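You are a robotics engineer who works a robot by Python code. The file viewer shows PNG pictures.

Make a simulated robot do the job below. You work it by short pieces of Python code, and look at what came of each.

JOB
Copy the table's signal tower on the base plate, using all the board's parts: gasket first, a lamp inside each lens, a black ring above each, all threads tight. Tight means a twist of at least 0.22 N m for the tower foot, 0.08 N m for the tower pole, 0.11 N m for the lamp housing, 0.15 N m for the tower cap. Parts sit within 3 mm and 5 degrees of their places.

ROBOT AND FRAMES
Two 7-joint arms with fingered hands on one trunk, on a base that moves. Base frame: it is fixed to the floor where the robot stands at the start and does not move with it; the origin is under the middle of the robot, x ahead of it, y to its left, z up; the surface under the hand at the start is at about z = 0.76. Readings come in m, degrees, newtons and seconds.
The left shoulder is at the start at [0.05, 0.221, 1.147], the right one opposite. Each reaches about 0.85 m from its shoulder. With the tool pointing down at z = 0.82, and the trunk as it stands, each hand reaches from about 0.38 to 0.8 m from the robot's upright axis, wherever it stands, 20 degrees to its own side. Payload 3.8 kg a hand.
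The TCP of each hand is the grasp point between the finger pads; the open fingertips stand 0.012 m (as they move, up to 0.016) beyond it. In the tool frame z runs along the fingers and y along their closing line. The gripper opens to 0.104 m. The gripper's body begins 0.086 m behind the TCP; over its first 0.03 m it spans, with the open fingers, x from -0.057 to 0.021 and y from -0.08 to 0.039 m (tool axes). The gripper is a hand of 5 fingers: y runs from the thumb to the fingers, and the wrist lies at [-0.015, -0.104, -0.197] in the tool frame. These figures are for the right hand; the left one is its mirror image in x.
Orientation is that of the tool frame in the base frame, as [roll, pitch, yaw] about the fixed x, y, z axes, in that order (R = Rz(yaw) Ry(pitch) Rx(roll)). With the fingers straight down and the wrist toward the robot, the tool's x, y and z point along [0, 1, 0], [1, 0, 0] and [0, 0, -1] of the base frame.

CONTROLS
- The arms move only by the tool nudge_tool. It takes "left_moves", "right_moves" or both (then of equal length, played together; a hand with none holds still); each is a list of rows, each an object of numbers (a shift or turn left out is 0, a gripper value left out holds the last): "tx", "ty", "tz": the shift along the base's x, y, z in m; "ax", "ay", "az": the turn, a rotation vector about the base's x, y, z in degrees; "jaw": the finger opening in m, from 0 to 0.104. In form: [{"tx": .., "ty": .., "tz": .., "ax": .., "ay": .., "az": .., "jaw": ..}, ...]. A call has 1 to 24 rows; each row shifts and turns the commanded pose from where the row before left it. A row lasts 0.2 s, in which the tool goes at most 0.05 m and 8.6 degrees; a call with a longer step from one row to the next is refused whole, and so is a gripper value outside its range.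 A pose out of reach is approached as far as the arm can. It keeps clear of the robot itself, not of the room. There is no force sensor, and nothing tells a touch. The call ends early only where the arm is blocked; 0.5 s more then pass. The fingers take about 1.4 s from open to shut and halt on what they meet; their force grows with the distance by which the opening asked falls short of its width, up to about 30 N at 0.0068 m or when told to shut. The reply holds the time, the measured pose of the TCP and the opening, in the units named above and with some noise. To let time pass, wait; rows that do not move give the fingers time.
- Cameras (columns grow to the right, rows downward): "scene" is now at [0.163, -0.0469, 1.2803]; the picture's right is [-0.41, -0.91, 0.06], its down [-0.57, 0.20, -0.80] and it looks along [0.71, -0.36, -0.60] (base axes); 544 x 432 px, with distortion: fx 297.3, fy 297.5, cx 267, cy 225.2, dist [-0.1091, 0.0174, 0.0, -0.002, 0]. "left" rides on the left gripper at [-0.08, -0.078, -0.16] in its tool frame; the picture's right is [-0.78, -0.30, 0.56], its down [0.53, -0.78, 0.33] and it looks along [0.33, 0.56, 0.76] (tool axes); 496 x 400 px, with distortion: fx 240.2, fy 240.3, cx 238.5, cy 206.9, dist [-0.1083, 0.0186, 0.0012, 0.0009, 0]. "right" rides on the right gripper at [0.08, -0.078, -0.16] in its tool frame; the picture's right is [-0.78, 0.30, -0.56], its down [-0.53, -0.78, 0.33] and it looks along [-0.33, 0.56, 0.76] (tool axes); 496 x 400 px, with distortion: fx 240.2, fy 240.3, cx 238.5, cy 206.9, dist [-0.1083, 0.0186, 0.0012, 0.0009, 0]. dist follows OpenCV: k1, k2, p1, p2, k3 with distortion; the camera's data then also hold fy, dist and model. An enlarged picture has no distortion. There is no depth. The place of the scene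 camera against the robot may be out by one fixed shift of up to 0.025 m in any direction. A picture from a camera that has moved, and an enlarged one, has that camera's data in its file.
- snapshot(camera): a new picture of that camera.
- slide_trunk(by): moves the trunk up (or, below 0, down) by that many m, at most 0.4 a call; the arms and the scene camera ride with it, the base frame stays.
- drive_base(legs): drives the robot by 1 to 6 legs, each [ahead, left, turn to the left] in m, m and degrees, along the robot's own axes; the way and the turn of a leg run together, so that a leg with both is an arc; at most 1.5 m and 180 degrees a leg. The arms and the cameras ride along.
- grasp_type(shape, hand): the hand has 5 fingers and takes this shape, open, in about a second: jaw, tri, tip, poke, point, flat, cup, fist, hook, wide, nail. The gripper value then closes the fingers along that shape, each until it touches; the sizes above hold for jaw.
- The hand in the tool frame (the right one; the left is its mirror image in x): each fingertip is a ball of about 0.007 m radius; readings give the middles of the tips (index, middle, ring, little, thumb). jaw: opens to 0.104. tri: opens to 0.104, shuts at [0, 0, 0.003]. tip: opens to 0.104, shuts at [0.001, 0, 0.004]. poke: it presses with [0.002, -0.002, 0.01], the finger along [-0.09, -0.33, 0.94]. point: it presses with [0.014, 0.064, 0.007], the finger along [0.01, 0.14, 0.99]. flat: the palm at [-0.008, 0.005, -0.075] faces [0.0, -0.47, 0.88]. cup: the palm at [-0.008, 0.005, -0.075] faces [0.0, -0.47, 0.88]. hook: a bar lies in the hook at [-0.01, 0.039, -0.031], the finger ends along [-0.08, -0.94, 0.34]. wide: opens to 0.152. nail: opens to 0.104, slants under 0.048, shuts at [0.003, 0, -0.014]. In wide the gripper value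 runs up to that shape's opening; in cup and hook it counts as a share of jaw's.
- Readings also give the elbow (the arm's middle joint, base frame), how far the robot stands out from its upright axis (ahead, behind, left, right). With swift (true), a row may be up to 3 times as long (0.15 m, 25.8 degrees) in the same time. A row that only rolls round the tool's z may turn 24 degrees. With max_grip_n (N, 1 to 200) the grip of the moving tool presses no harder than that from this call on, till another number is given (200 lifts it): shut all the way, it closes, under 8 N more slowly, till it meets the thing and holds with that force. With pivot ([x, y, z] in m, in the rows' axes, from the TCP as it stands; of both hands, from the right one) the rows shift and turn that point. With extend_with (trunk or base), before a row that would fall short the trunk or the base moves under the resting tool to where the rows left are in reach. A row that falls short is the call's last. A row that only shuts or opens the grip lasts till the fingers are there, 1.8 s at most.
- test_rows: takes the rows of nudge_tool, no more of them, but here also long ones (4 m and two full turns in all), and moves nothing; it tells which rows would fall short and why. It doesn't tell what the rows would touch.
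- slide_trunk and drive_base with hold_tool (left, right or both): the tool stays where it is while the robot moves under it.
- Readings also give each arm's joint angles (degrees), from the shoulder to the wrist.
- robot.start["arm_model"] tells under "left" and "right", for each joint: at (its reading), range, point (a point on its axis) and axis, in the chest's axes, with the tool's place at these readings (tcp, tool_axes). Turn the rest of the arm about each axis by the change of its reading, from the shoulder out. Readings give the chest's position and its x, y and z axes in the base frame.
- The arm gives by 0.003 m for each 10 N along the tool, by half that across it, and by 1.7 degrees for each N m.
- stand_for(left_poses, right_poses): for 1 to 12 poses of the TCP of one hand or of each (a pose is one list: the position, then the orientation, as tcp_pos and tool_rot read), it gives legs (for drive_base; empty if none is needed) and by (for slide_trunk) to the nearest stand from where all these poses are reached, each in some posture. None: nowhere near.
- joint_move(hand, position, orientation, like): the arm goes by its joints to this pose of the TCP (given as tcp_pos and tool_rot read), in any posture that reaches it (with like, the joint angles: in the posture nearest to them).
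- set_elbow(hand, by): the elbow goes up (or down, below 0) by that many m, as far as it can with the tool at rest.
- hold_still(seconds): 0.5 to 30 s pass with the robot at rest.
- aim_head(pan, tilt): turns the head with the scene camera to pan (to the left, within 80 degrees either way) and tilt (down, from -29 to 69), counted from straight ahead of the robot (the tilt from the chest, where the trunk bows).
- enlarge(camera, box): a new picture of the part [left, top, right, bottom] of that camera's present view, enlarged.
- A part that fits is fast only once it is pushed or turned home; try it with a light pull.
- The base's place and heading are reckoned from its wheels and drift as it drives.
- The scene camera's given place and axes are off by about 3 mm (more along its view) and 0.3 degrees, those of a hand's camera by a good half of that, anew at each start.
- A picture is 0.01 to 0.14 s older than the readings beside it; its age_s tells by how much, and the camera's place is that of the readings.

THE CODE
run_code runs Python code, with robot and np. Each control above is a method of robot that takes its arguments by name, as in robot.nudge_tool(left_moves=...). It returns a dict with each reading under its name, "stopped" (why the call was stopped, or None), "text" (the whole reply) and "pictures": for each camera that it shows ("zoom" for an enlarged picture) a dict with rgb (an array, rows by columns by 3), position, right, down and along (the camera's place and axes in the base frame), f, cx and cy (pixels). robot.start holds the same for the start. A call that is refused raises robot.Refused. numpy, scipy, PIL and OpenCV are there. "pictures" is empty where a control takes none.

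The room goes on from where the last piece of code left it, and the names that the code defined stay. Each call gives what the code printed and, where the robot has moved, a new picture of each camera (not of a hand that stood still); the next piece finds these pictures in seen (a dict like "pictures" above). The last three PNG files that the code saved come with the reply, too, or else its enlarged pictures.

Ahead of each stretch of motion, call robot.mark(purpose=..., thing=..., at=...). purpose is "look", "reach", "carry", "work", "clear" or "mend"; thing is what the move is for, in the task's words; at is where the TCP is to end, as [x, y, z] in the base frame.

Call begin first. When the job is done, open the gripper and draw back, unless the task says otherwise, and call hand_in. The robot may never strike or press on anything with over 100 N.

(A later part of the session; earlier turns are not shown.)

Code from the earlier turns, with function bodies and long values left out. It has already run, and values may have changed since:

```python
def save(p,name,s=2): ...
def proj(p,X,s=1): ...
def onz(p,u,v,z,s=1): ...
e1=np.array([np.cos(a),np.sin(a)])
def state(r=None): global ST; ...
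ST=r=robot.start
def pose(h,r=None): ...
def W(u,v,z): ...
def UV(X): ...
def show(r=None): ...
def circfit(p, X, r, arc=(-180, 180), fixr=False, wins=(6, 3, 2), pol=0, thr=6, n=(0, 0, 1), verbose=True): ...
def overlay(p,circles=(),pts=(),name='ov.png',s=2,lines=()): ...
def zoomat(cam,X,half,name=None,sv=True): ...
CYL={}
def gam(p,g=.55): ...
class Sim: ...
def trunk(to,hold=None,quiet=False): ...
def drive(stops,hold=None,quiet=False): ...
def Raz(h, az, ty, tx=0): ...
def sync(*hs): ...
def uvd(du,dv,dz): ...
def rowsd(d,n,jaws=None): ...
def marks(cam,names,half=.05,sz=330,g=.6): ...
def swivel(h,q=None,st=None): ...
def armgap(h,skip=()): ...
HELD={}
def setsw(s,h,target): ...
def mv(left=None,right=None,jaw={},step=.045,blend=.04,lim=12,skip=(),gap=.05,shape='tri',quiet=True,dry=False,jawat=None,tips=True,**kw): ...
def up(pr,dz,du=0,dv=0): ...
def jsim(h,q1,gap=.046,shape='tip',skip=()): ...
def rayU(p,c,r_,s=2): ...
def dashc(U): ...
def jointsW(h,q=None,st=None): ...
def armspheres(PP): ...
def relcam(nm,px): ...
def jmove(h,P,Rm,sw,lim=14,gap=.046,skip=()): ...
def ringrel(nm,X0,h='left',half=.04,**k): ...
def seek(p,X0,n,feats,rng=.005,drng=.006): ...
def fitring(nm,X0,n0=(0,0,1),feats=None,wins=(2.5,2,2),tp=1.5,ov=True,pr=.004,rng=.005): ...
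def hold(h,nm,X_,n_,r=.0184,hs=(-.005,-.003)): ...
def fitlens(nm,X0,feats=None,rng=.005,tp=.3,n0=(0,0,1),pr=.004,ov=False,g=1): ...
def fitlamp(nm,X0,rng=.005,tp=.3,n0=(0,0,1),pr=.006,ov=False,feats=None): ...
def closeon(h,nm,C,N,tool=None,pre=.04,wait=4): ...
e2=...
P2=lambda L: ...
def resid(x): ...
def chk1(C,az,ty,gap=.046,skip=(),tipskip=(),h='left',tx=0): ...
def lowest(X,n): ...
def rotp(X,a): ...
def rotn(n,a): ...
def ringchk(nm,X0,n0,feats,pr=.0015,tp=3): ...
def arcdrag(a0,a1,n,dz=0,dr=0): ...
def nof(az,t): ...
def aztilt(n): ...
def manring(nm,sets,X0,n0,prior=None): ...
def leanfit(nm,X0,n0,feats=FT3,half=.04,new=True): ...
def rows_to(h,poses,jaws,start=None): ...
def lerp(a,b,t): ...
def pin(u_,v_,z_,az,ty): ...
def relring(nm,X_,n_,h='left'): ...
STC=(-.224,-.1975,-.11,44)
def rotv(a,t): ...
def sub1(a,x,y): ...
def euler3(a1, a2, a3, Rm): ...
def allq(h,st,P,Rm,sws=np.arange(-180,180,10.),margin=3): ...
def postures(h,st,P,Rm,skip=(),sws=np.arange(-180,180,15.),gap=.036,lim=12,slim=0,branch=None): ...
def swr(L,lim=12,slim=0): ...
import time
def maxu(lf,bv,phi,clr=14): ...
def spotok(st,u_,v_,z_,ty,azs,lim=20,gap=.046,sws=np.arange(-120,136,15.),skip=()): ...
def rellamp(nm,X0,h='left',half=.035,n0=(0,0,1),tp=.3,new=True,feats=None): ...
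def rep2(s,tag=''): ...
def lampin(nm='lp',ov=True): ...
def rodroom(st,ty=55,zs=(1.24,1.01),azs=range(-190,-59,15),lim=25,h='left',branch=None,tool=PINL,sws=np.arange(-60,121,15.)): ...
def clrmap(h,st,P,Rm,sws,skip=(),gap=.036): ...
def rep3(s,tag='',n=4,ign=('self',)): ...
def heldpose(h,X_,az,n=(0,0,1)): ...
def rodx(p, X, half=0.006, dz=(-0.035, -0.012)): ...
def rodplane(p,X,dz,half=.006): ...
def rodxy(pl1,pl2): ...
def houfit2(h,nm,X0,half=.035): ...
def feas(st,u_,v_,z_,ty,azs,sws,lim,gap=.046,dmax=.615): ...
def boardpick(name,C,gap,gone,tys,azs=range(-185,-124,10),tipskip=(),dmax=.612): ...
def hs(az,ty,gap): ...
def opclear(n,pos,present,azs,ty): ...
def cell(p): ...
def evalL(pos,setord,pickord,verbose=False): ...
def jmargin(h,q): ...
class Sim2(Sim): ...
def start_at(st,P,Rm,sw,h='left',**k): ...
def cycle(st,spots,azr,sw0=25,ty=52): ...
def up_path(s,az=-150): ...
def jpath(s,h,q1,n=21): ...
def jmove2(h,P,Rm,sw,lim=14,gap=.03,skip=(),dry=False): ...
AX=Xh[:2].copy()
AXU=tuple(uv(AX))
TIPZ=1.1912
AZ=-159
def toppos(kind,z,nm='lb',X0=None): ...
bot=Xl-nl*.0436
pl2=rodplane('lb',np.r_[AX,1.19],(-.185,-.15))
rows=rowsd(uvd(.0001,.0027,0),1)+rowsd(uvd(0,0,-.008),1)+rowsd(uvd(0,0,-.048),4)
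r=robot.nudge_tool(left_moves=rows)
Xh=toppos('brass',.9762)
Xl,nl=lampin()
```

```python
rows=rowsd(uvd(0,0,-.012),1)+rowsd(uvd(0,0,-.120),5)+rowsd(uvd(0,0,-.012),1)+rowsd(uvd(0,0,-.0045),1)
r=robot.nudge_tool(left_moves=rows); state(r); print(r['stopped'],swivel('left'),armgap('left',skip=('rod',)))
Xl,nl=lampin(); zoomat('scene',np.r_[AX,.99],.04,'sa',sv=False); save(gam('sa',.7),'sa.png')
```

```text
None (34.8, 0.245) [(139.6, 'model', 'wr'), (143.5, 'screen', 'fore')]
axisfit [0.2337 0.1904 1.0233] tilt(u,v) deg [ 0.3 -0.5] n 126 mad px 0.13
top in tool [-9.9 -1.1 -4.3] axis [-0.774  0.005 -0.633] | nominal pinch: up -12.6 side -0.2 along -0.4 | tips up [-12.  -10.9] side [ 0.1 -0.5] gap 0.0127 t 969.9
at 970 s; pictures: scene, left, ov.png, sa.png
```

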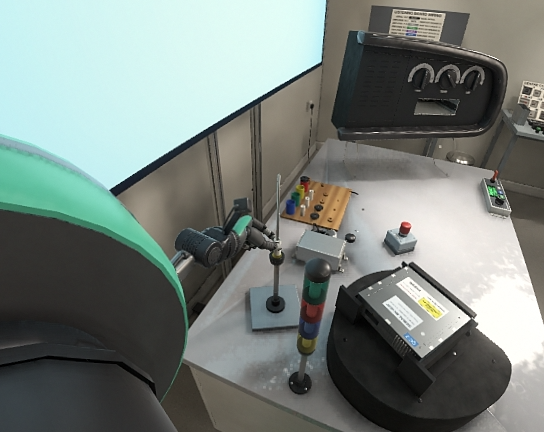

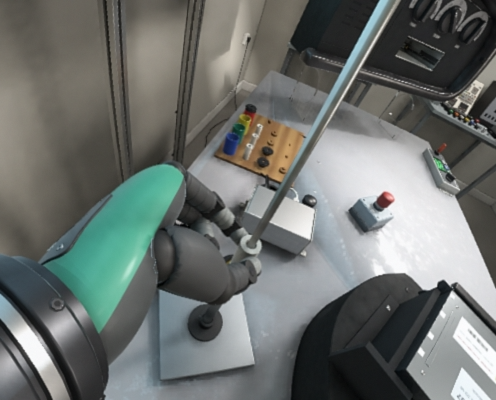

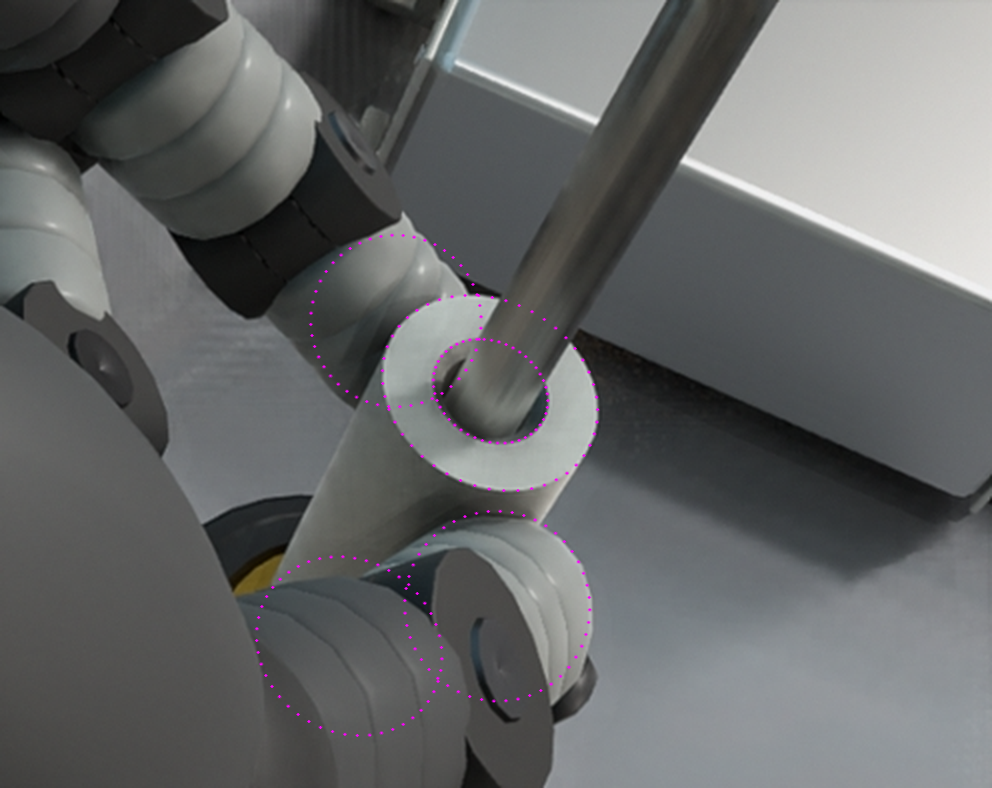

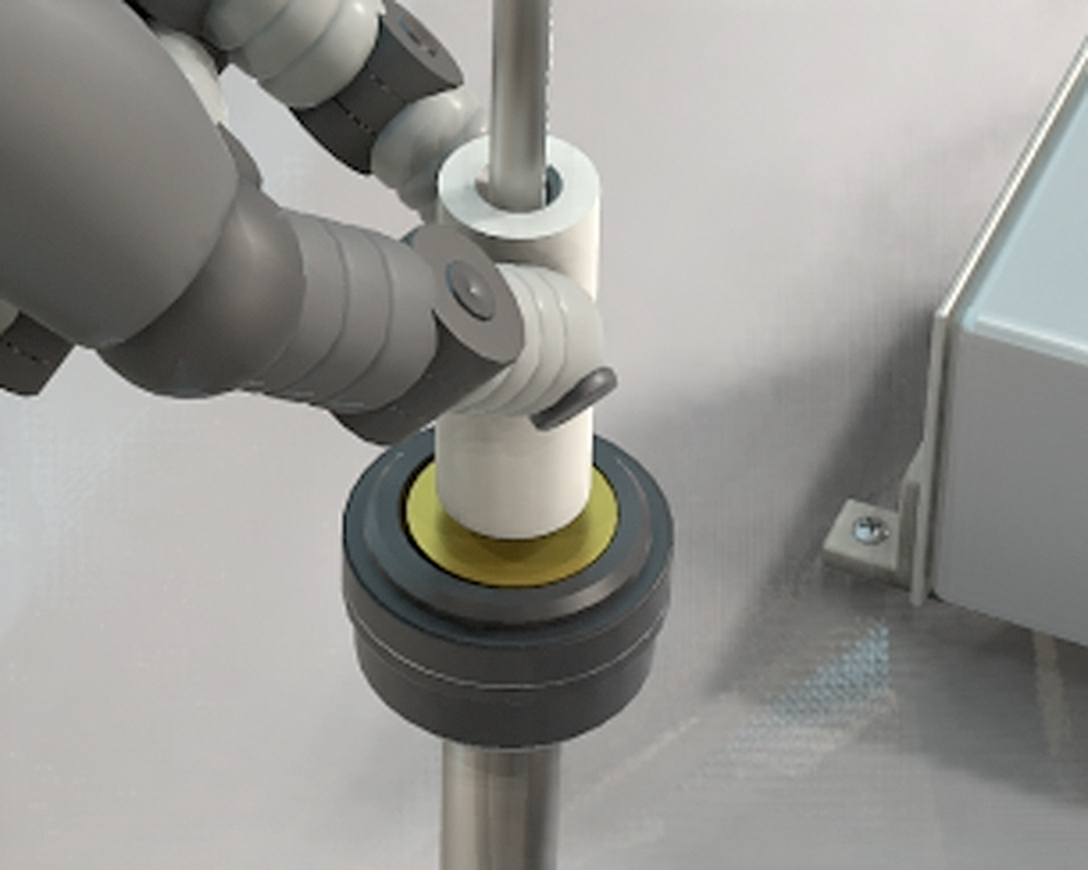

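```python
r=robot.nudge_tool(left_moves=rowsd(uvd(0,0,-.003),1)+[dict(jaw=.046)]); state(r); print(r['stopped'],r['left_finger_gap'])
HELD.pop('left',None); CYL['tl1']=(*AXU,.0085,.975,1.021)
sync('left'); P_,R_=pose('left'); la=np.radians(AZ+38)
for (hp,I) in [((.06,.02,.93,-160),(-.53,.04,22)),((.08,.02,.93,-160),(-.50,.05,25)),((.10,.02,.93,-150),(-.48,.04,28))]:
    s=Sim2(held=HELD,gap=.046,shape='tip'); wl=[(P_+uvd(.05*np.cos(la),.05*np.sin(la),.0),R_),pin(*hp,48)]
    s.arms('a',left=wl); rep3(s,'retreat',3); s.drive('d',*I,hold=('left',)); rep3(s,'  hold drive',3); s.trunk('t',-.224,hold=('left',)); rep3(s,'  trunk',3); print('   ',s.q['left'].round(0),s.q['right'].round(0),UV(s.pose('right')[0]))
    for w in [(-.30,-.09,40),STC[1:]]: s.drive('d',*w); rep3(s,'  '+str(w),4)
    print('   ',UV(s.pose('left')[0]),s.jm)
zoomat('scene',np.r_[AX,.99],.04,'sa',sv=False); save(gam('sa',.7),'sa.png')
```

```text
None 0.0459
retreat err 0.0002 [(18.1, 'tl1', 'l', 'tip'), (23.6, 'rod', 'l', 'tip'), (26.5, 'housing', 'l', 'tip')] self {'l': 110.6, 'r': 100.9} sw 81.0 84.7
  hold drive err 0.0001 [(62.4, 'screen', 'l', 'fore'), (80.2, 'cab', '', 'base'), (109.9, 'table', 'r', 'index')] self {'l': 2.2, 'r': 100.9} sw 2.1 84.7
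  trunk err 0.0383 [(4.7, 'bench', 'r', 'elbow'), (66.3, 'screen', 'l', 'wr'), (77.1, 'table', 'l', 'elbow')] self {'l': 5.8, 'r': 101.2} sw -24.0 90.6
    [  79.  -23.    5.  143.  -40. -115.   35.] [ 19.  57. -72. 107. -48. -56. 145.] [-0.3206  0.3435  0.2739]
  (-0.3, -0.09, 40) err 0.0000 [(-115.6, 'table', 'l', 'elbow'), (39.9, 'screen', '', 'head'), (53.5, 'wall', '', 'base'), (68.9, 'platec3', 'l', 'elbow')] self {'l': 74.0, 'r': 119.8} sw -24.0 90.6
  (-0.1975, -0.11, 44) err 0.0000 [(-115.6, 'table', 'l', 'elbow'), (12.0, 'cab', '', 'base'), (14.3, 'table', '', 'chest'), (22.9, 'plate', 'l', 'elbow')] self {'l': 74.0, 'r': 119.8} sw -24.0 90.6
    [0.3726 0.1011 0.9186] (0, np.int64(1))
retreat err 0.0001 [(17.6, 'tl1', 'l', 'tip'), (23.1, 'rod', 'l', 'tip'), (26.2, 'housing', 'l', 'tip')] self {'l': 110.3, 'r': 100.9} sw 82.1 84.7
  hold drive err 0.0002 [(37.9, 'screen', 'l', 'fore'), (68.3, 'wall', 'l', 'elbow'), (79.4, 'cab', '', 'base')] self {'l': 146.5, 'r': 100.9} sw 45.3 84.7
  trunk err 0.0466 [(12.8, 'bench', 'r', 'elbow'), (38.4, 'table', 'l', 'elbow'), (54.7, 'screen', 'l', 'wr')] self {'l': -109.1, 'r': 101.2} sw -28.7 90.6
    [  83.  -23.   10.  144.  136.  115. -151.] [ 19.  57. -72. 107. -48. -56. 145.] [-0.3067  0.3641  0.2739]
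  (-0.3, -0.09, 40) err 0.0000 [(-100.4, 'table', 'l', 'elbow'), (39.9, 'screen', '', 'head'), (53.5, 'platec3', 'l', 'elbow'), (53.5, 'wall', '', 'base')] self {'l': 76.5, 'r': 119.8} sw -28.7 90.6
  (-0.1975, -0.11, 44) err 0.0000 [(-100.4, 'table', 'l', 'elbow'), (5.8, 'plate', 'l', 'elbow'), (7.8, 'plate3', 'l', 'elbow'), (12.0, 'cab', '', 'base')] self {'l': 76.5, 'r': 119.8} sw -28.7 90.6
    [0.388  0.0644 0.9227] (0, np.int64(1))
retreat err 0.0002 [(17.6, 'tl1', 'l', 'tip'), (18.2, 'screen', 'l', 'fore'), (23.1, 'rod', 'l', 'tip')] self {'l': 110.3, 'r': 100.9} sw 76.6 84.7
  hold drive err 0.0002 [(28.0, 'screen', 'l', 'fore'), (78.3, 'cab', '', 'base'), (111.1, 'table', 'r', 'index')] self {'l': 2.3, 'r': 100.9} sw 3.0 84.7
  trunk err 0.0179 [(11.1, 'bench', 'r', 'elbow'), (51.2, 'screen', 'l', 'wr'), (92.5, 'wall', 'l', 'elbow')] self {'l': 2.1, 'r': 101.2} sw 41.3 90.6
    [  71.   61.   17.  143.   63. -115.  104.] [ 19.  57. -72. 107. -48. -56. 145.] [-0.3035  0.3638  0.2739]
  (-0.3, -0.09, 40) err 0.0000 [(35.9, 'screen', 'l', 'cam'), (39.9, 'screen', '', 'head'), (53.5, 'wall', '', 'base'), (63.9, 'wall', 'l', 'elbow')] self {'l': 132.1, 'r': 119.8} sw 41.3 90.6
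  (-0.1975, -0.11, 44) err 0.0000 [(12.0, 'cab', '', 'base'), (14.3, 'table', '', 'chest'), (25.8, 'wall', '', 'base'), (34.4, 'screen', '', 'head')] self {'l': 132.1, 'r': 119.8} sw 41.3 90.6
    [0.3665 0.0277 0.9323] (0, np.int64(4))
at 972 s; pictures: scene, left, sa.png
```

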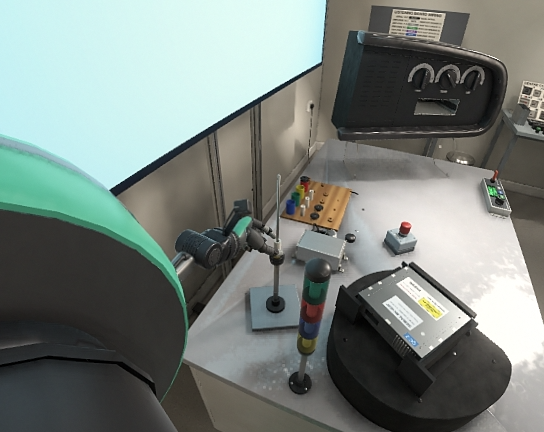

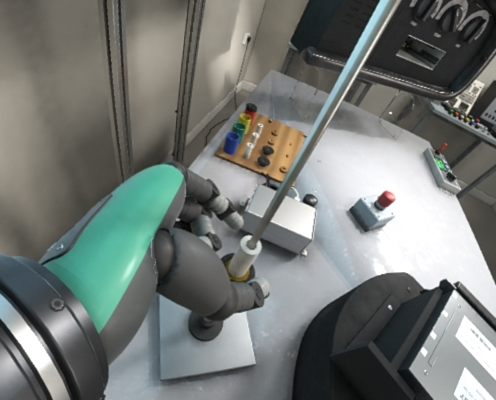

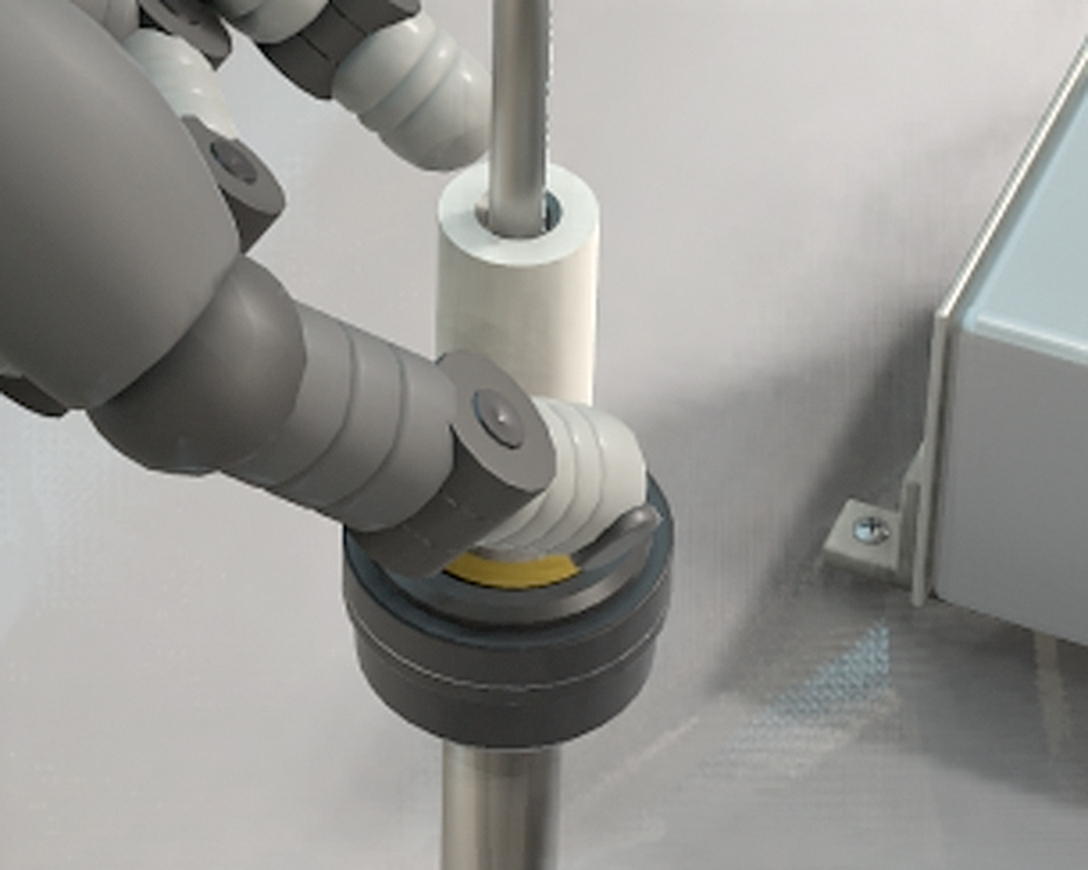

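```python
for (hp,I) in [((.24,.03,.88,-160),(-.46,.03,18)),((.24,.03,.88,-150),(-.44,.03,22)),((.26,.02,.88,-140),(-.42,.05,24)),((.24,.0,.88,-140),(-.42,.08,22)),((.28,.0,.88,-150),(-.42,.08,20))]:
    s=Sim2(held=HELD,gap=.046,shape='tip'); wl=[(P_+uvd(.05*np.cos(la),.05*np.sin(la),.0),R_),pin(*hp,48)]
    s.arms('a',left=wl); rep3(s,'retreat'+str(hp),2); s.drive('d',*I,hold=('left',)); rep3(s,'  hold drive',2); s.trunk('t',-.224,hold=('left',)); rep3(s,'  trunk',3); print('   ',s.q['left'].round(0))
    for w in [(-.30,-.09,40),STC[1:]]: s.drive('d',*w); rep3(s,'  '+str(w),4,ign=('self','cab','wall'))
    print('   ',UV(s.pose('left')[0]),s.jm)
```

```text
retreat(0.24, 0.03, 0.88, -160) err 0.0002 [(-23.9, 'screen', 'l', 'elbow'), (18.1, 'tl1', 'l', 'tip')] self {'l': 110.6, 'r': 100.9} sw 109.4 84.7
  hold drive err 0.0002 [(15.4, 'screen', 'l', 'fore'), (75.7, 'cab', '', 'base')] self {'l': 2.5, 'r': 100.9} sw -18.7 84.7
  trunk err 0.0002 [(-15.0, 'table', 'l', 'elbow'), (66.4, 'screen', '', 'head'), (72.0, 'screen', 'l', 'elbow')] self {'l': 2.0, 'r': 101.2} sw -6.8 90.6
    [  77.   -6.    3.  123.  -14. -110.   57.]
  (-0.3, -0.09, 40) err 0.0000 [(-73.4, 'table', 'l', 'elbow'), (35.7, 'rod', 'l', 'cam'), (38.4, 'box', 'l', 'tip'), (39.9, 'screen', '', 'head')] self {'l': 144.7, 'r': 119.8} sw -6.8 90.6
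  (-0.1975, -0.11, 44) err 0.0000 [(-82.3, 'table', 'l', 'elbow'), (14.3, 'table', '', 'chest'), (32.0, 'platec0', 'l', 'fore'), (34.4, 'screen', '', 'head')] self {'l': 144.7, 'r': 119.8} sw -6.8 90.6
    [0.4326 0.194  0.8824] (5, np.int64(6))
retreat(0.24, 0.03, 0.88, -150) err 0.0001 [(18.1, 'tl1', 'l', 'tip'), (23.6, 'rod', 'l', 'tip')] self {'l': 110.6, 'r': 100.9} sw 62.6 84.7
  hold drive err 0.0001 [(4.3, 'screen', 'l', 'elbow'), (74.7, 'cab', '', 'base')] self {'l': 26.2, 'r': 100.9} sw 2.6 84.7
  trunk err 0.0002 [(23.8, 'table', 'l', 'elbow'), (69.0, 'screen', '', 'head'), (73.3, 'screen', 'l', 'shoulder')] self {'l': 18.4, 'r': 101.2} sw 2.3 90.6
    [  75.   11.    8.  128.   10. -115.   62.]
  (-0.3, -0.09, 40) err 0.0000 [(-0.8, 'table', 'l', 'elbow'), (39.9, 'screen', '', 'head'), (63.7, 'box', 'l', 'tip'), (90.8, 'pole', 'l', 'tip')] self {'l': 165.2, 'r': 119.8} sw 2.3 90.6
  (-0.1975, -0.11, 44) err 0.0000 [(-13.0, 'table', 'l', 'elbow'), (14.3, 'table', '', 'chest'), (34.4, 'screen', '', 'head'), (43.1, 'box', 'l', 'tip')] self {'l': 165.2, 'r': 119.8} sw 2.3 90.6
    [0.4342 0.142  0.8824] (0, np.int64(6))
retreat(0.26, 0.02, 0.88, -140) err 0.0002 [(17.6, 'tl1', 'l', 'tip'), (20.9, 'screen', 'l', 'fore')] self {'l': 110.3, 'r': 100.9} sw 55.9 84.7
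  hold drive err 0.0002 [(-13.0, 'screen', 'l', 'elbow'), (74.0, 'cab', '', 'base')] self {'l': 108.3, 'r': 100.9} sw 33.1 84.7
  trunk err 0.0002 [(29.8, 'screen', 'l', 'elbow'), (83.8, 'screen', '', 'head'), (99.9, 'bench', 'r', 'elbow')] self {'l': 108.7, 'r': 101.2} sw 32.3 90.6
    [ 63.  47.  13. 126.  52. -97.  78.]
  (-0.3, -0.09, 40) err 0.0000 [(39.9, 'screen', '', 'head'), (86.3, 'screen', 'l', 'cam'), (101.6, 'table', '', 'chest'), (103.8, 'table', 'l', 'shoulder')] self {'l': 224.7, 'r': 119.8} sw 32.3 90.6
  (-0.1975, -0.11, 44) err 0.0000 [(14.3, 'table', '', 'chest'), (34.4, 'screen', '', 'head'), (79.3, 'box', 'l', 'tip'), (92.9, 'table', 'r', 'cam')] self {'l': 224.7, 'r': 119.8} sw 32.3 90.6
    [0.4533 0.0919 0.8824] (17, np.int64(4))
retreat(0.24, 0.0, 0.88, -140) err 0.0001 [(17.2, 'tl1', 'l', 'tip'), (17.6, 'screen', 'l', 'fore')] self {'l': 110.0, 'r': 100.9} sw 57.3 84.7
  hold drive err 0.0002 [(1.9, 'screen', 'l', 'elbow'), (74.4, 'cab', '', 'base')] self {'l': 130.9, 'r': 100.9} sw 40.8 84.7
  trunk err 0.0002 [(40.0, 'screen', 'l', 'elbow'), (67.3, 'wall', 'l', 'elbow'), (104.0, 'screen', '', 'head')] self {'l': 132.9, 'r': 101.2} sw 44.7 90.6
    [ 48.  61.  25. 128.  66. -87.  80.]
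  (-0.3, -0.09, 40) err 0.0000 [(39.9, 'screen', '', 'head'), (78.5, 'screen', 'l', 'cam'), (101.6, 'table', '', 'chest'), (102.2, 'table', 'l', 'shoulder')] self {'l': 236.0, 'r': 119.8} sw 44.7 90.6
  (-0.1975, -0.11, 44) err 0.0000 [(14.3, 'table', '', 'chest'), (34.4, 'screen', '', 'head'), (83.0, 'screen', 'l', 'cam'), (85.9, 'postA', 'l', 'wrist')] self {'l': 236.0, 'r': 119.8} sw 44.7 90.6
    [0.4461 0.0606 0.8824] (15, np.int64(4))
retreat(0.28, 0.0, 0.88, -150) err 0.0001 [(17.6, 'tl1', 'l', 'tip'), (20.1, 'screen', 'l', 'fore')] self {'l': 110.3, 'r': 100.9} sw 54.2 84.7
  hold drive err 0.0002 [(-13.9, 'screen', 'l', 'elbow'), (74.2, 'cab', '', 'base')] self {'l': 86.2, 'r': 100.9} sw 22.3 84.7
  trunk err 0.0002 [(37.9, 'screen', 'l', 'elbow'), (97.5, 'screen', '', 'head'), (108.9, 'table', 'l', 'upper')] self {'l': 84.1, 'r': 101.2} sw 20.6 90.6
    [  69.   35.   11.  124.   37. -104.   73.]
  (-0.3, -0.09, 40) err 0.0000 [(39.9, 'screen', '', 'head'), (86.4, 'screen', 'l', 'cam'), (98.2, 'box', 'l', 'tip'), (101.6, 'table', '', 'chest')] self {'l': 212.2, 'r': 119.8} sw 20.6 90.6
  (-0.1975, -0.11, 44) err 0.0000 [(14.3, 'table', '', 'chest'), (34.4, 'screen', '', 'head'), (73.4, 'box', 'l', 'tip'), (92.9, 'table', 'r', 'cam')] self {'l': 212.2, 'r': 119.8} sw 20.6 90.6
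    [0.4758 0.099  0.8824] (11, np.int64(6))
at 972 s; pictures: none, as the robot has not moved
```

```python
for (hp,I) in [((.26,.04,.88,-145),(-.41,.10,24)),((.28,.04,.88,-150),(-.40,.10,24)),((.28,.03,.87,-145),(-.38,.10,26)),((.30,.04,.87,-150),(-.38,.10,24))]:
    s=Sim2(held=HELD,gap=.046,shape='tip'); wl=[(P_+uvd(.05*np.cos(la),.05*np.sin(la),.0),R_),pin(*hp,48)]
    s.arms('a',left=wl); rep3(s,'retreat'+str(hp),5); s.trunk('t',-.224,hold=('left',)); rep3(s,'  trunk',3); print('   ',s.q['left'].round(0)); s.drive('d',*I,hold=('left',)); rep3(s,'  hold drive',3); print('   ',s.q['left'].round(0))
    for w in [(-.30,-.09,40),STC[1:]]: s.drive('d',*w); rep3(s,'  '+str(w),4,ign=('self','cab','wall'))
    print('   ',UV(s.pose('left')[0]),s.jm)
```

```text
retreat(0.26, 0.04, 0.88, -145) err 0.0002 [(17.6, 'tl1', 'l', 'tip'), (21.4, 'screen', 'l', 'fore'), (23.1, 'rod', 'l', 'tip'), (26.2, 'housing', 'l', 'tip'), (40.7, 'pole', 'l', 'tip')] self {'l': 110.3, 'r': 100.9} sw 58.6 84.7
  trunk err 0.0002 [(37.8, 'screen', 'l', 'elbow'), (44.6, 'turn', '', 'head'), (56.4, 'table', 'l', 'shoulder')] self {'l': 199.7, 'r': 101.2} sw 67.8 90.6
    [-48.  47. 110. 106. 117. -67.  34.]
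  hold drive err 0.0000 [(35.2, 'model', '', 'head'), (38.3, 'wall', 'l', 'elbow'), (51.2, 'turn', '', 'head')] self {'l': 223.0, 'r': 119.8} sw 82.0 90.6
    [-66.  81. 123. 130.  75. -61.  99.]
  (-0.3, -0.09, 40) err 0.0000 [(39.9, 'screen', '', 'head'), (85.2, 'screen', 'l', 'cam'), (94.3, 'table', 'l', 'shoulder'), (101.6, 'table', '', 'chest')] self {'l': 223.0, 'r': 119.8} sw 82.0 90.6
  (-0.1975, -0.11, 44) err 0.0000 [(14.3, 'table', '', 'chest'), (34.4, 'screen', '', 'head'), (87.0, 'screen', 'l', 'cam'), (92.9, 'postA', 'l', 'palm')] self {'l': 223.0, 'r': 119.8} sw 82.0 90.6
    [0.454  0.0601 0.8824] (0, np.int64(1))
retreat(0.28, 0.04, 0.88, -150) err 0.0002 [(17.2, 'tl1', 'l', 'tip'), (22.7, 'rod', 'l', 'tip'), (25.0, 'screen', 'l', 'fore'), (26.0, 'housing', 'l', 'tip'), (40.4, 'pole', 'l', 'tip')] self {'l': 110.0, 'r': 100.9} sw 58.0 84.7
  trunk err 0.0002 [(28.8, 'screen', 'l', 'elbow'), (44.6, 'turn', '', 'head'), (56.4, 'table', 'l', 'shoulder')] self {'l': 201.3, 'r': 101.2} sw 67.4 90.6
    [-47.  49. 109. 107. 110. -64.  42.]
  hold drive err 0.0000 [(30.7, 'model', '', 'head'), (43.8, 'wall', 'l', 'elbow'), (50.4, 'turn', '', 'head')] self {'l': 214.2, 'r': 119.8} sw 81.2 90.6
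    [-63.  84. 121. 130.  69. -66. 106.]
  (-0.3, -0.09, 40) err 0.0000 [(39.9, 'screen', '', 'head'), (90.1, 'screen', 'l', 'cam'), (92.2, 'table', 'l', 'shoulder'), (96.1, 'model', '', 'head')] self {'l': 214.2, 'r': 119.8} sw 81.2 90.6
  (-0.1975, -0.11, 44) err 0.0000 [(14.3, 'table', '', 'chest'), (34.4, 'screen', '', 'head'), (92.3, 'screen', 'l', 'cam'), (92.9, 'table', 'r', 'cam')] self {'l': 214.2, 'r': 119.8} sw 81.2 90.6
    [0.4632 0.0635 0.8824] (3, np.int64(1))
retreat(0.28, 0.03, 0.87, -145) err 0.0002 [(17.6, 'tl1', 'l', 'tip'), (22.3, 'screen', 'l', 'fore'), (23.1, 'rod', 'l', 'tip'), (26.2, 'housing', 'l', 'tip'), (40.7, 'pole', 'l', 'tip')] self {'l': 110.3, 'r': 100.9} sw 53.3 84.7
  trunk err 0.0002 [(38.5, 'screen', 'l', 'elbow'), (44.6, 'turn', '', 'head'), (56.4, 'table', 'l', 'shoulder')] self {'l': 199.7, 'r': 101.2} sw 65.4 90.6
    [-44.  51. 107. 102. 113. -68.  33.]
  hold drive err 0.0000 [(25.2, 'model', '', 'head'), (37.6, 'wall', 'l', 'elbow'), (49.5, 'turn', '', 'head')] self {'l': 226.9, 'r': 119.8} sw 81.8 90.6
    [-59.  73. 115. 133.  77. -59.  97.]
  (-0.3, -0.09, 40) err 0.0000 [(39.9, 'screen', '', 'head'), (80.9, 'model', '', 'head'), (81.2, 'table', 'l', 'shoulder'), (86.0, 'screen', 'l', 'cam')] self {'l': 226.9, 'r': 119.8} sw 81.8 90.6
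  (-0.1975, -0.11, 44) err 0.0000 [(14.3, 'table', '', 'chest'), (34.4, 'screen', '', 'head'), (61.3, 'postA', 'l', 'palm'), (86.6, 'screen', 'l', 'cam')] self {'l': 226.9, 'r': 119.8} sw 81.8 90.6
    [0.453  0.0247 0.8724] (7, np.int64(1))
retreat(0.3, 0.04, 0.87, -150) err 0.0002 [(18.1, 'tl1', 'l', 'tip'), (21.9, 'screen', 'l', 'elbow'), (23.6, 'rod', 'l', 'tip'), (26.5, 'housing', 'l', 'tip'), (41.0, 'pole', 'l', 'tip')] self {'l': 110.6, 'r': 100.9} sw 52.9 84.7
  trunk err 0.0002 [(32.1, 'screen', 'l', 'elbow'), (44.6, 'turn', '', 'head'), (56.4, 'table', 'l', 'shoulder')] self {'l': 198.2, 'r': 101.2} sw 65.5 90.6
    [-43.  52. 105. 105. 106. -65.  42.]
  hold drive err 0.0000 [(21.4, 'model', '', 'head'), (42.9, 'wall', 'l', 'elbow'), (48.8, 'turn', '', 'head')] self {'l': 215.2, 'r': 119.8} sw 81.1 90.6
    [-55.  83. 111. 131.  68. -65. 106.]
  (-0.3, -0.09, 40) err 0.0000 [(39.9, 'screen', '', 'head'), (82.2, 'model', '', 'head'), (85.7, 'table', 'l', 'shoulder'), (98.6, 'platec0', 'l', 'tip')] self {'l': 215.2, 'r': 119.8} sw 81.1 90.6
  (-0.1975, -0.11, 44) err 0.0000 [(14.3, 'table', '', 'chest'), (34.4, 'screen', '', 'head'), (92.9, 'table', 'r', 'cam'), (95.1, 'postA', 'l', 'palm')] self {'l': 215.2, 'r': 119.8} sw 81.1 90.6
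    [0.4631 0.0635 0.8724] (11, np.int64(1))
at 972 s; pictures: none, as the robot has not moved
```

```python
res=[]
for hp in [(.085,0,.89,-165),(.12,-.03,.87,-155),(.14,-.06,.86,-150),(.12,-.08,.86,-150)]:
  for I in [(-.52,.03,20),(-.50,.06,26),(-.54,.08,20)]:
    s=Sim2(held=HELD,gap=.046,shape='tip'); wl=[(P_+uvd(.05*np.cos(la),.05*np.sin(la),.0),R_),pin(*hp,48)]; s.skip=('tl1','rod','housing','cab')
    s.arms('a',left=wl); s.skip=(); s.drive('hold',*I,hold=('left',)); sw1=swivel('left',s.q['left'],s.st)[0]; s.trunk('trunk',-.224,hold=('left',))
    for w in [(-.30,-.09,40),STC[1:]]: s.drive('in',*w)
    L=sorted((v[0],k[0],k[1],v[1],v[2]) for k,v in s.worst.items() if k[0]!='self' and not(k[1]=='' and v[2]=='in')); print(hp,I,'err %.3f'%s.err,s.jm,'sw',sw1,swivel('left',s.q['left'],s.st)[0],s.worst[('self','l')][0],L[:3],UV(s.pose('left')[0]).round(2))
```

```text
(0.085, 0, 0.89, -165) (-0.52, 0.03, 20) err 0.011 (0, np.int64(1)) sw 2.4 -22.8 2.7 [(-126.4, 'table', 'l', 'elbow', 'in'), (29.4, 'bench', 'r', 'elbow', 'trunk'), (40.7, 'pole', 'l', 'tip', 'a')] [0.37 0.11 0.89]
(0.085, 0, 0.89, -165) (-0.5, 0.06, 26) err 0.035 (0, np.int64(1)) sw 3.0 56.2 2.3 [(5.5, 'bench', 'r', 'elbow', 'trunk'), (31.5, 'wall', 'l', 'elbow', 'in'), (40.7, 'pole', 'l', 'tip', 'a')] [0.39 0.02 0.9 ]
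(0.085, 0, 0.89, -165) (-0.54, 0.08, 20) err 0.000 (0, np.int64(1)) sw 0.5 43.3 2.4 [(9.5, 'bench', 'r', 'elbow', 'trunk'), (40.7, 'pole', 'l', 'tip', 'a'), (47.3, 'screen', 'l', 'fore', 'a')] [0.41 0.07 0.89]
(0.12, -0.03, 0.87, -155) (-0.52, 0.03, 20) err 0.000 (0, np.int64(1)) sw 4.1 20.4 17.6 [(-18.5, 'screen', 'l', 'fore', 'a'), (29.4, 'bench', 'r', 'elbow', 'trunk'), (40.7, 'pole', 'l', 'tip', 'a')] [0.41 0.09 0.87]
(0.12, -0.03, 0.87, -155) (-0.5, 0.06, 26) err 0.004 (0, np.int64(1)) sw 11.8 20.7 38.2 [(-18.5, 'screen', 'l', 'fore', 'a'), (5.5, 'bench', 'r', 'elbow', 'trunk'), (40.7, 'pole', 'l', 'tip', 'a')] [ 0.42 -0.01  0.87]
(0.12, -0.03, 0.87, -155) (-0.54, 0.08, 20) err 0.000 (0, np.int64(1)) sw 19.1 22.3 71.1 [(-18.5, 'screen', 'l', 'fore', 'a'), (9.5, 'bench', 'r', 'elbow', 'trunk'), (40.7, 'pole', 'l', 'tip', 'a')] [0.45 0.06 0.87]
(0.14, -0.06, 0.86, -150) (-0.52, 0.03, 20) err 0.000 (6, np.int64(6)) sw 16.4 15.3 57.3 [(17.6, 'screen', 'l', 'fore', 'a'), (29.4, 'bench', 'r', 'elbow', 'trunk'), (40.7, 'pole', 'l', 'tip', 'a')] [0.44 0.07 0.86]
(0.14, -0.06, 0.86, -150) (-0.5, 0.06, 26) err 0.000 (6, np.int64(4)) sw 24.5 29.6 80.6 [(5.5, 'bench', 'r', 'elbow', 'trunk'), (17.6, 'screen', 'l', 'fore', 'a'), (22.8, 'postA', 'l', 'palm', 'in')] [ 0.45 -0.03  0.86]
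(0.14, -0.06, 0.86, -150) (-0.54, 0.08, 20) err 0.000 (14, np.int64(1)) sw 32.8 33.9 110.3 [(9.5, 'bench', 'r', 'elbow', 'trunk'), (17.6, 'screen', 'l', 'fore', 'a'), (40.7, 'pole', 'l', 'tip', 'a')] [0.48 0.04 0.86]
(0.12, -0.08, 0.86, -150) (-0.52, 0.03, 20) err 0.000 (7, np.int64(4)) sw 19.1 19.7 64.6 [(18.3, 'screen', 'l', 'fore', 'a'), (29.4, 'bench', 'r', 'elbow', 'trunk'), (41.0, 'pole', 'l', 'tip', 'a')] [0.43 0.05 0.86]
(0.12, -0.08, 0.86, -150) (-0.5, 0.06, 26) err 0.000 (3, np.int64(4)) sw 28.2 33.1 85.3 [(5.5, 'bench', 'r', 'elbow', 'trunk'), (8.1, 'wall', 'l', 'elbow', 'in'), (18.3, 'screen', 'l', 'fore', 'a')] [ 0.44 -0.05  0.86]
(0.12, -0.08, 0.86, -150) (-0.54, 0.08, 20) err 0.000 (12, np.int64(1)) sw 35.8 38.4 110.6 [(9.5, 'bench', 'r', 'elbow', 'trunk'), (18.3, 'screen', 'l', 'fore', 'a'), (23.4, 'wall', 'l', 'elbow', 'in')] [0.47 0.01 0.86]
at 972 s; pictures: none, as the robot has not moved
```

```python
for mid,hp,I in [((.185,.09,.90,-155),(.15,-.055,.85,-150),(-.52,.05,20)),((.19,.10,.88,-150),(.15,-.05,.84,-148),(-.52,.05,20)),((.19,.10,.88,-145),(.16,-.05,.84,-145),(-.51,.04,20))]:
    s=Sim2(held=HELD,gap=.046,shape='tip'); wl=[(P_+uvd(.045*np.cos(la),.045*np.sin(la),.0),R_),pin(*mid,48),pin(*hp,48)]; s.skip=('tl1','rod','housing','cab')
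    setsw(s,'right',35); s.arms('a',left=wl); sw0=swivel('left',s.q['left'],s.st)[0]; s.skip=(); s.drive('hold',*I,hold=('left',)); sw1=swivel('left',s.q['left'],s.st)[0]; s.trunk('trunk',-.224,hold=('left',))
    for w in [(-.30,-.09,40),STC[1:]]: s.drive('in',*w)
    L=sorted((v[0],k[0],k[1],v[1],v[2]) for k,v in s.worst.items() if k[0]!='self' and not(k[1]=='' and v[2]=='in')); print(hp,I,'err %.3f'%s.err,s.jm,'sw',sw0,sw1,swivel('left',s.q['left'],s.st)[0],s.worst[('self','l')][0],L[:5],UV(s.pose('left')[0]).round(2),s.q['left'].round(0))
```

```text
(0.15, -0.055, 0.85, -150) (-0.52, 0.05, 20) err 0.000 (11, np.int64(1)) sw 140.4 38.8 43.4 104.2 [(-37.8, 'screen', 'l', 'fore', 'hold'), (14.2, 'bench', 'r', 'elbow', 'trunk'), (27.3, 'wall', 'l', 'elbow', 'in'), (37.4, 'pole', 'l', 'tip', ''), (82.0, 'table', 'l', 'little', 'in')] [0.46 0.06 0.85] [ 45.  56.  22. 132.  53. -89.  85.]
(0.15, -0.05, 0.84, -148) (-0.52, 0.05, 20) err 0.000 (12, np.int64(4)) sw 140.4 48.5 53.3 104.2 [(-38.8, 'screen', 'l', 'fore', 'hold'), (-3.5, 'wall', 'l', 'elbow', 'in'), (14.2, 'bench', 'r', 'elbow', 'trunk'), (37.4, 'pole', 'l', 'tip', ''), (72.0, 'table', 'l', 'little', 'in')] [0.46 0.07 0.84] [ 36.  63.  26. 132.  58. -80.  88.]
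(0.16, -0.05, 0.84, -145) (-0.51, 0.04, 20) err 0.000 (13, np.int64(4)) sw 138.4 61.4 67.9 104.2 [(-43.0, 'screen', 'l', 'elbow', 'a'), (-39.5, 'wall', 'l', 'elbow', 'in'), (24.8, 'bench', 'r', 'elbow', 'trunk'), (37.4, 'pole', 'l', 'tip', ''), (72.0, 'table', 'l', 'little', 'in')] [0.45 0.08 0.84] [ 18.  76.  38. 131.  66. -67.  92.]
at 972 s; pictures: none, as the robot has not moved
```

```python
print(ST['left_joint angles'])
class Sim3(Sim2):
    def check(s):
        Sim2.check(s); s.q2=min(getattr(s,'q2',99),abs(s.q['left'][1]))
def trans(x,verbose=False):
    u1,v1,z1,a1,l1,bu,bv,ph,x2,y2,a2=x
    s=Sim3(held=HELD,gap=.046,shape='tip'); s.q['right']=QR.copy(); s.skip=('tl1','rod','housing','cab','pole')
    s.arms('a',left=[(P_+uvd(.045*np.cos(la),.045*np.sin(la),.0),R_),pin(u1,v1,z1,a1,48)]); s.skip=()
    if verbose: rep3(s,'a')
    if l1<.19: s.trunk('t1',l1)
    s.drive('ride',bu,bv,ph)
    if verbose: rep3(s,'ride')
    s.arms('b',left=[(s.B(x2,y2,.86),Raz('left',s.st[3]+180+a2,48))])
    if verbose: rep3(s,'b')
    s.trunk('trunk',-.224,hold=('left',))
    if verbose: rep3(s,'trunk')
    for w in [(-.30,-.09,40),STC[1:]]: s.drive('in',*w)
    if verbose: rep3(s,'in',6); print(s.q['left'].round(0),UV(s.pose('left')[0]),s.jm,s.q2); return
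    L=sorted((v[0],k[0],k[1],v[1],v[2]) for k,v in s.worst.items() if k[0]!='self' and not(k[1]=='' and v[2]=='in')); sw=swivel('left',s.q['left'],s.st)[0]
    return min(L[0][0],s.jm[0]*5,s.q2*4,s.worst[('self','l')][0]+10,100-s.err*1e4,(60-sw)*3,sw*3),L[:2],sw
s=Sim(); setsw(s,'right',40); QR=s.q['right'].copy(); print(QR.round(0))
t0=time.time(); rng=np.random.default_rng(1); out=[]
lo=np.array([.17,.08,.98,-160,.06,-.55,.08,10,.60,.26,0]); hi=np.array([.23,.13,1.03,-145,.12,-.46,.18,26,.68,.38,20])
while time.time()-t0<50:
    x=lo+(hi-lo)*rng.random(11); out.append((*trans(x),x.round(3)))
for o_ in sorted(out,key=lambda o:-o[0])[:6]: print(o_)
```

```text
[-24.1, 19.3, 26.6, 115.0, 28.1, -39.1, 63.2]
[-17.  27. -31.  83. -36. -27. 105.]
(25.3, [(25.3, 'bench', 'r', 'elbow', 'trunk'), (57.8, 'screen', 'l', 'cam', 'ride')], 25.0, array([   0.186,    0.109,    1.02 , -155.992,    0.077,   -0.476,    0.155,   12.029,    0.665,    0.36 ,    3.557]))
(24.0, [(24.0, 'bench', 'r', 'elbow', 'trunk'), (25.3, 'box', 'l', 'tip', 'in')], 13.5, array([   0.219,    0.103,    0.994, -155.703,    0.117,   -0.463,    0.145,   14.46 ,    0.657,    0.286,    6.442]))
(15.7, [(15.7, 'bench', 'r', 'elbow', 'trunk'), (15.9, 'box', 'l', 'tip', 'in')], 24.8, array([   0.201,    0.095,    0.989, -152.722,    0.083,   -0.494,    0.13 ,   10.591,    0.667,    0.266,   16.552]))
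(12.7, [(12.7, 'bench', 'r', 'elbow', 'trunk'), (36.6, 'screen', 'l', 'wrist', 'a')], 34.1, array([   0.225,    0.088,    1.018, -155.312,    0.082,   -0.5  ,    0.173,   10.033,    0.613,    0.346,    7.889]))
(10, [(15.1, 'bench', 'r', 'elbow', 'trunk'), (45.4, 'wall', 'l', 'wrist', 'ride')], 12.4, array([   0.18 ,    0.128,    0.988, -152.345,    0.069,   -0.485,    0.108,   12.146,    0.604,    0.281,    3.836]))
(7.4, [(7.4, 'bench', 'r', 'elbow', 'trunk'), (20.5, 'screen', 'l', 'wrist', 'a')], 38.3, array([   0.185,    0.084,    1.028, -151.9  ,    0.106,   -0.502,    0.141,   10.542,    0.615,    0.341,   11.411]))
at 972 s; pictures: none, as the robot has not moved
```

```python
QR=np.array(ST['right_joint angles'],float)
xs=[.19,.11,1.015,-156,.075,-.47,.15,12,.66,.36,5]
trans(xs,True); print(trans(xs))
```

```text
a err 0.0000 [(60.7, 'screen', 'l', 'wrist'), (67.2, 'cab', '', 'base'), (97.5, 'table', 'r', 'index'), (122.4, 'model', 'l', 'cam')] self {'l': 109.5, 'r': 100.9} sw 59.0 84.7
ride err 0.0001 [(65.0, 'screen', 'l', 'cam'), (67.2, 'cab', '', 'base'), (68.2, 'housing', 'l', 'tip'), (72.9, 'wall', 'l', 'palm')] self {'l': 153.8, 'r': 101.2} sw 63.0 84.3
b err 0.0000 [(71.2, 'screen', 'l', 'cam'), (83.5, 'wall', 'l', 'palm'), (99.4, 'table', 'l', 'tip'), (150.5, 'bench', '', 'base')] self {'l': 115.3, 'r': 102.6} sw 24.3 84.3
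trunk err 0.0002 [(97.8, 'screen', 'l', 'cam'), (99.4, 'table', 'l', 'tip'), (138.3, 'bench', 'r', 'elbow'), (141.0, 'model', '', 'head')] self {'l': 119.1, 'r': 101.9} sw 26.9 90.6
in err 0.0000 [(12.0, 'cab', '', 'base'), (14.3, 'table', '', 'chest'), (25.8, 'wall', '', 'base'), (34.4, 'screen', '', 'head'), (69.9, 'box', 'l', 'tip'), (78.4, 'postA', 'l', 'wrist')] self {'l': 221.0, 'r': 119.8} sw 26.9 90.6
[ 65.  41.  11. 118.  36. -95.  75.] [0.5273 0.0895 0.86  ] (20, np.int64(6)) 20.250202308613783
(60.7, [(60.7, 'screen', 'l', 'wrist', 'a'), (68.2, 'housing', 'l', 'tip', 't1')], 26.9)
at 972 s; pictures: none, as the robot has not moved
```

```python
robot.mark(purpose='clear',thing='lamp',at=pin(.19,.11,1.015,-156,48)[0].tolist())
r=mv(left=[(P_+uvd(.045*np.cos(la),.045*np.sin(la),.0),R_),pin(.19,.11,1.015,-156,48)],gap=.046,shape='tip',lim=12,step=.035)
zoomat('scene',np.r_[AX,.995],.04,'sa',sv=False); save(gam('sa',.7),'sa.png')
robot.mark(purpose='reach',thing='blue lens',at=W(.6695,.067,.812).tolist())
s=Sim(held=HELD,gap=.046,shape='tip'); s.trunk('t',.075); s.drive('d',-.47,.15,12); L=min((v[0],k) for k,v in s.worst.items() if k[0]!='self'); print(L)
if L[0]>40:
    trunk(.075,quiet=True); drive([(-.47,.15,12)]); show()
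```

```text
rows 4 clear [(16.1, 'tl1', 'l', 'tip'), (21.6, 'rod', 'l', 'tip'), (25.5, 'housing', 'l', 'tip')] err 0.0000 
   left [0.1899 0.107  1.0192] q [-42.3, 29.5, 38.2, 115.5, 52.6, -32.3, 51.8] swivel (58.8, 0.245) [(59.5, 'screen', 'wr'), (218.4, 'rod', 'wr')]
(65.4, ('screen', 'l'))
stance [ 0.075 -0.461  0.152 11.806] t 978.4 None
left uvz [-0.0108 -0.2497  0.8929] rot [-179.9, 48.0, 102.6] gap 0.046 q [-35.6, 20.3, 42.6, 117.9, 56.3, -39.4, 41.1] elbow [-0.5066 -0.207   1.0097]
right uvz [-0.2021  0.4123  0.5748] rot [-179.9, -19.8, 19.3] gap 0.0361 q [-18.5, 25.3, -26.6, 86.0, -36.1, -26.4, 101.0] elbow [-0.5816  0.468   0.9684]
t 978.4 base uv [-0.4606  0.1515] hd -42.5 chest [0.0126, 0.3233, 1.2292] pitch 3.7 trunk [-0.301, 0.156] out [0.389, 0.352, 0.569, 0.409] stopped None
at 978 s; pictures: scene, right, left, sa.png
```

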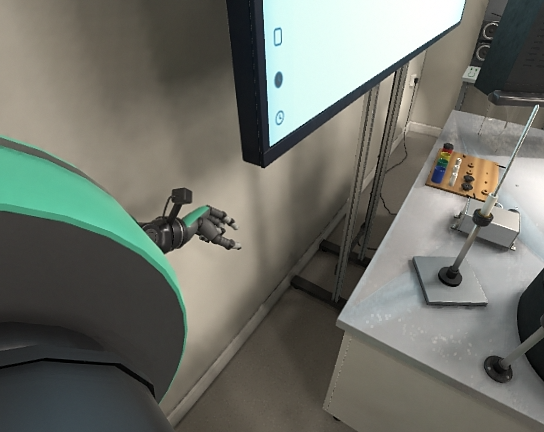

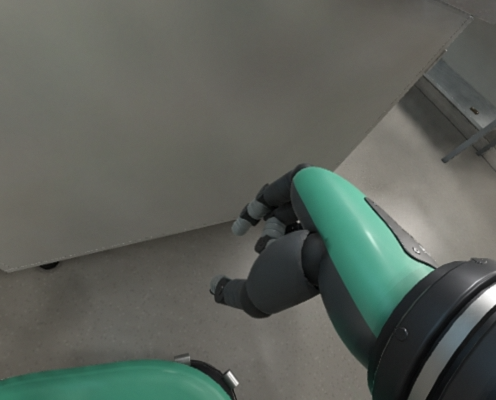

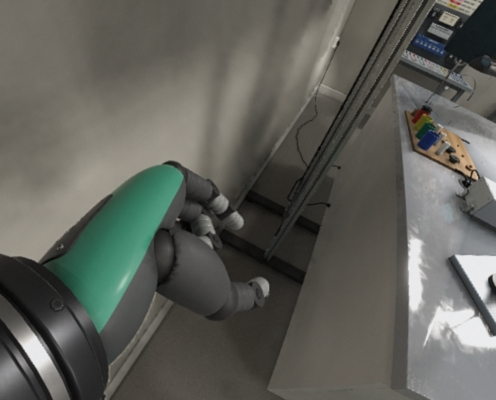

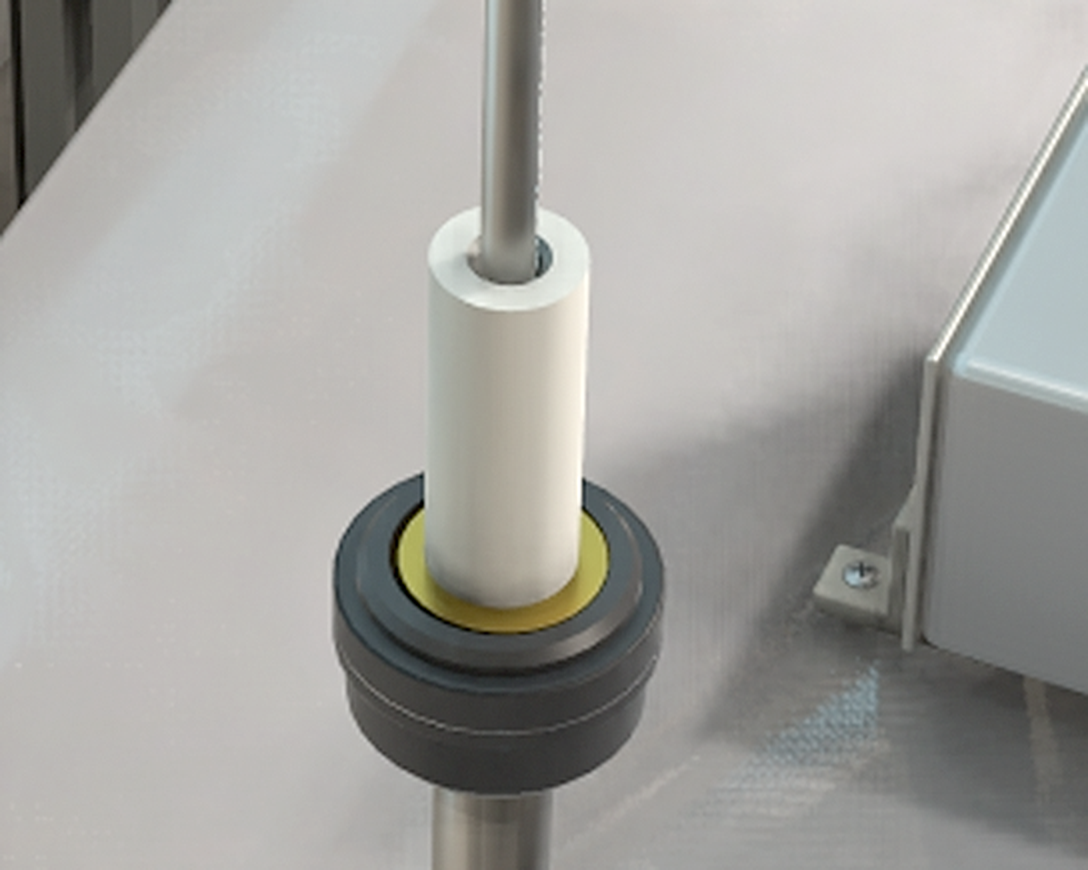

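```python
marks('scene',['tcorner','rodtip','model','boss','blue',W(.02,.022,.07)],half=.08)
zoomat('scene',W(.1,-.43,0),.3,'w1'); zoomat('left',W(.03,.03,.06),.2,'w2')
```

```text
at 978 s; pictures: a.png, w1.png, w2.png
```

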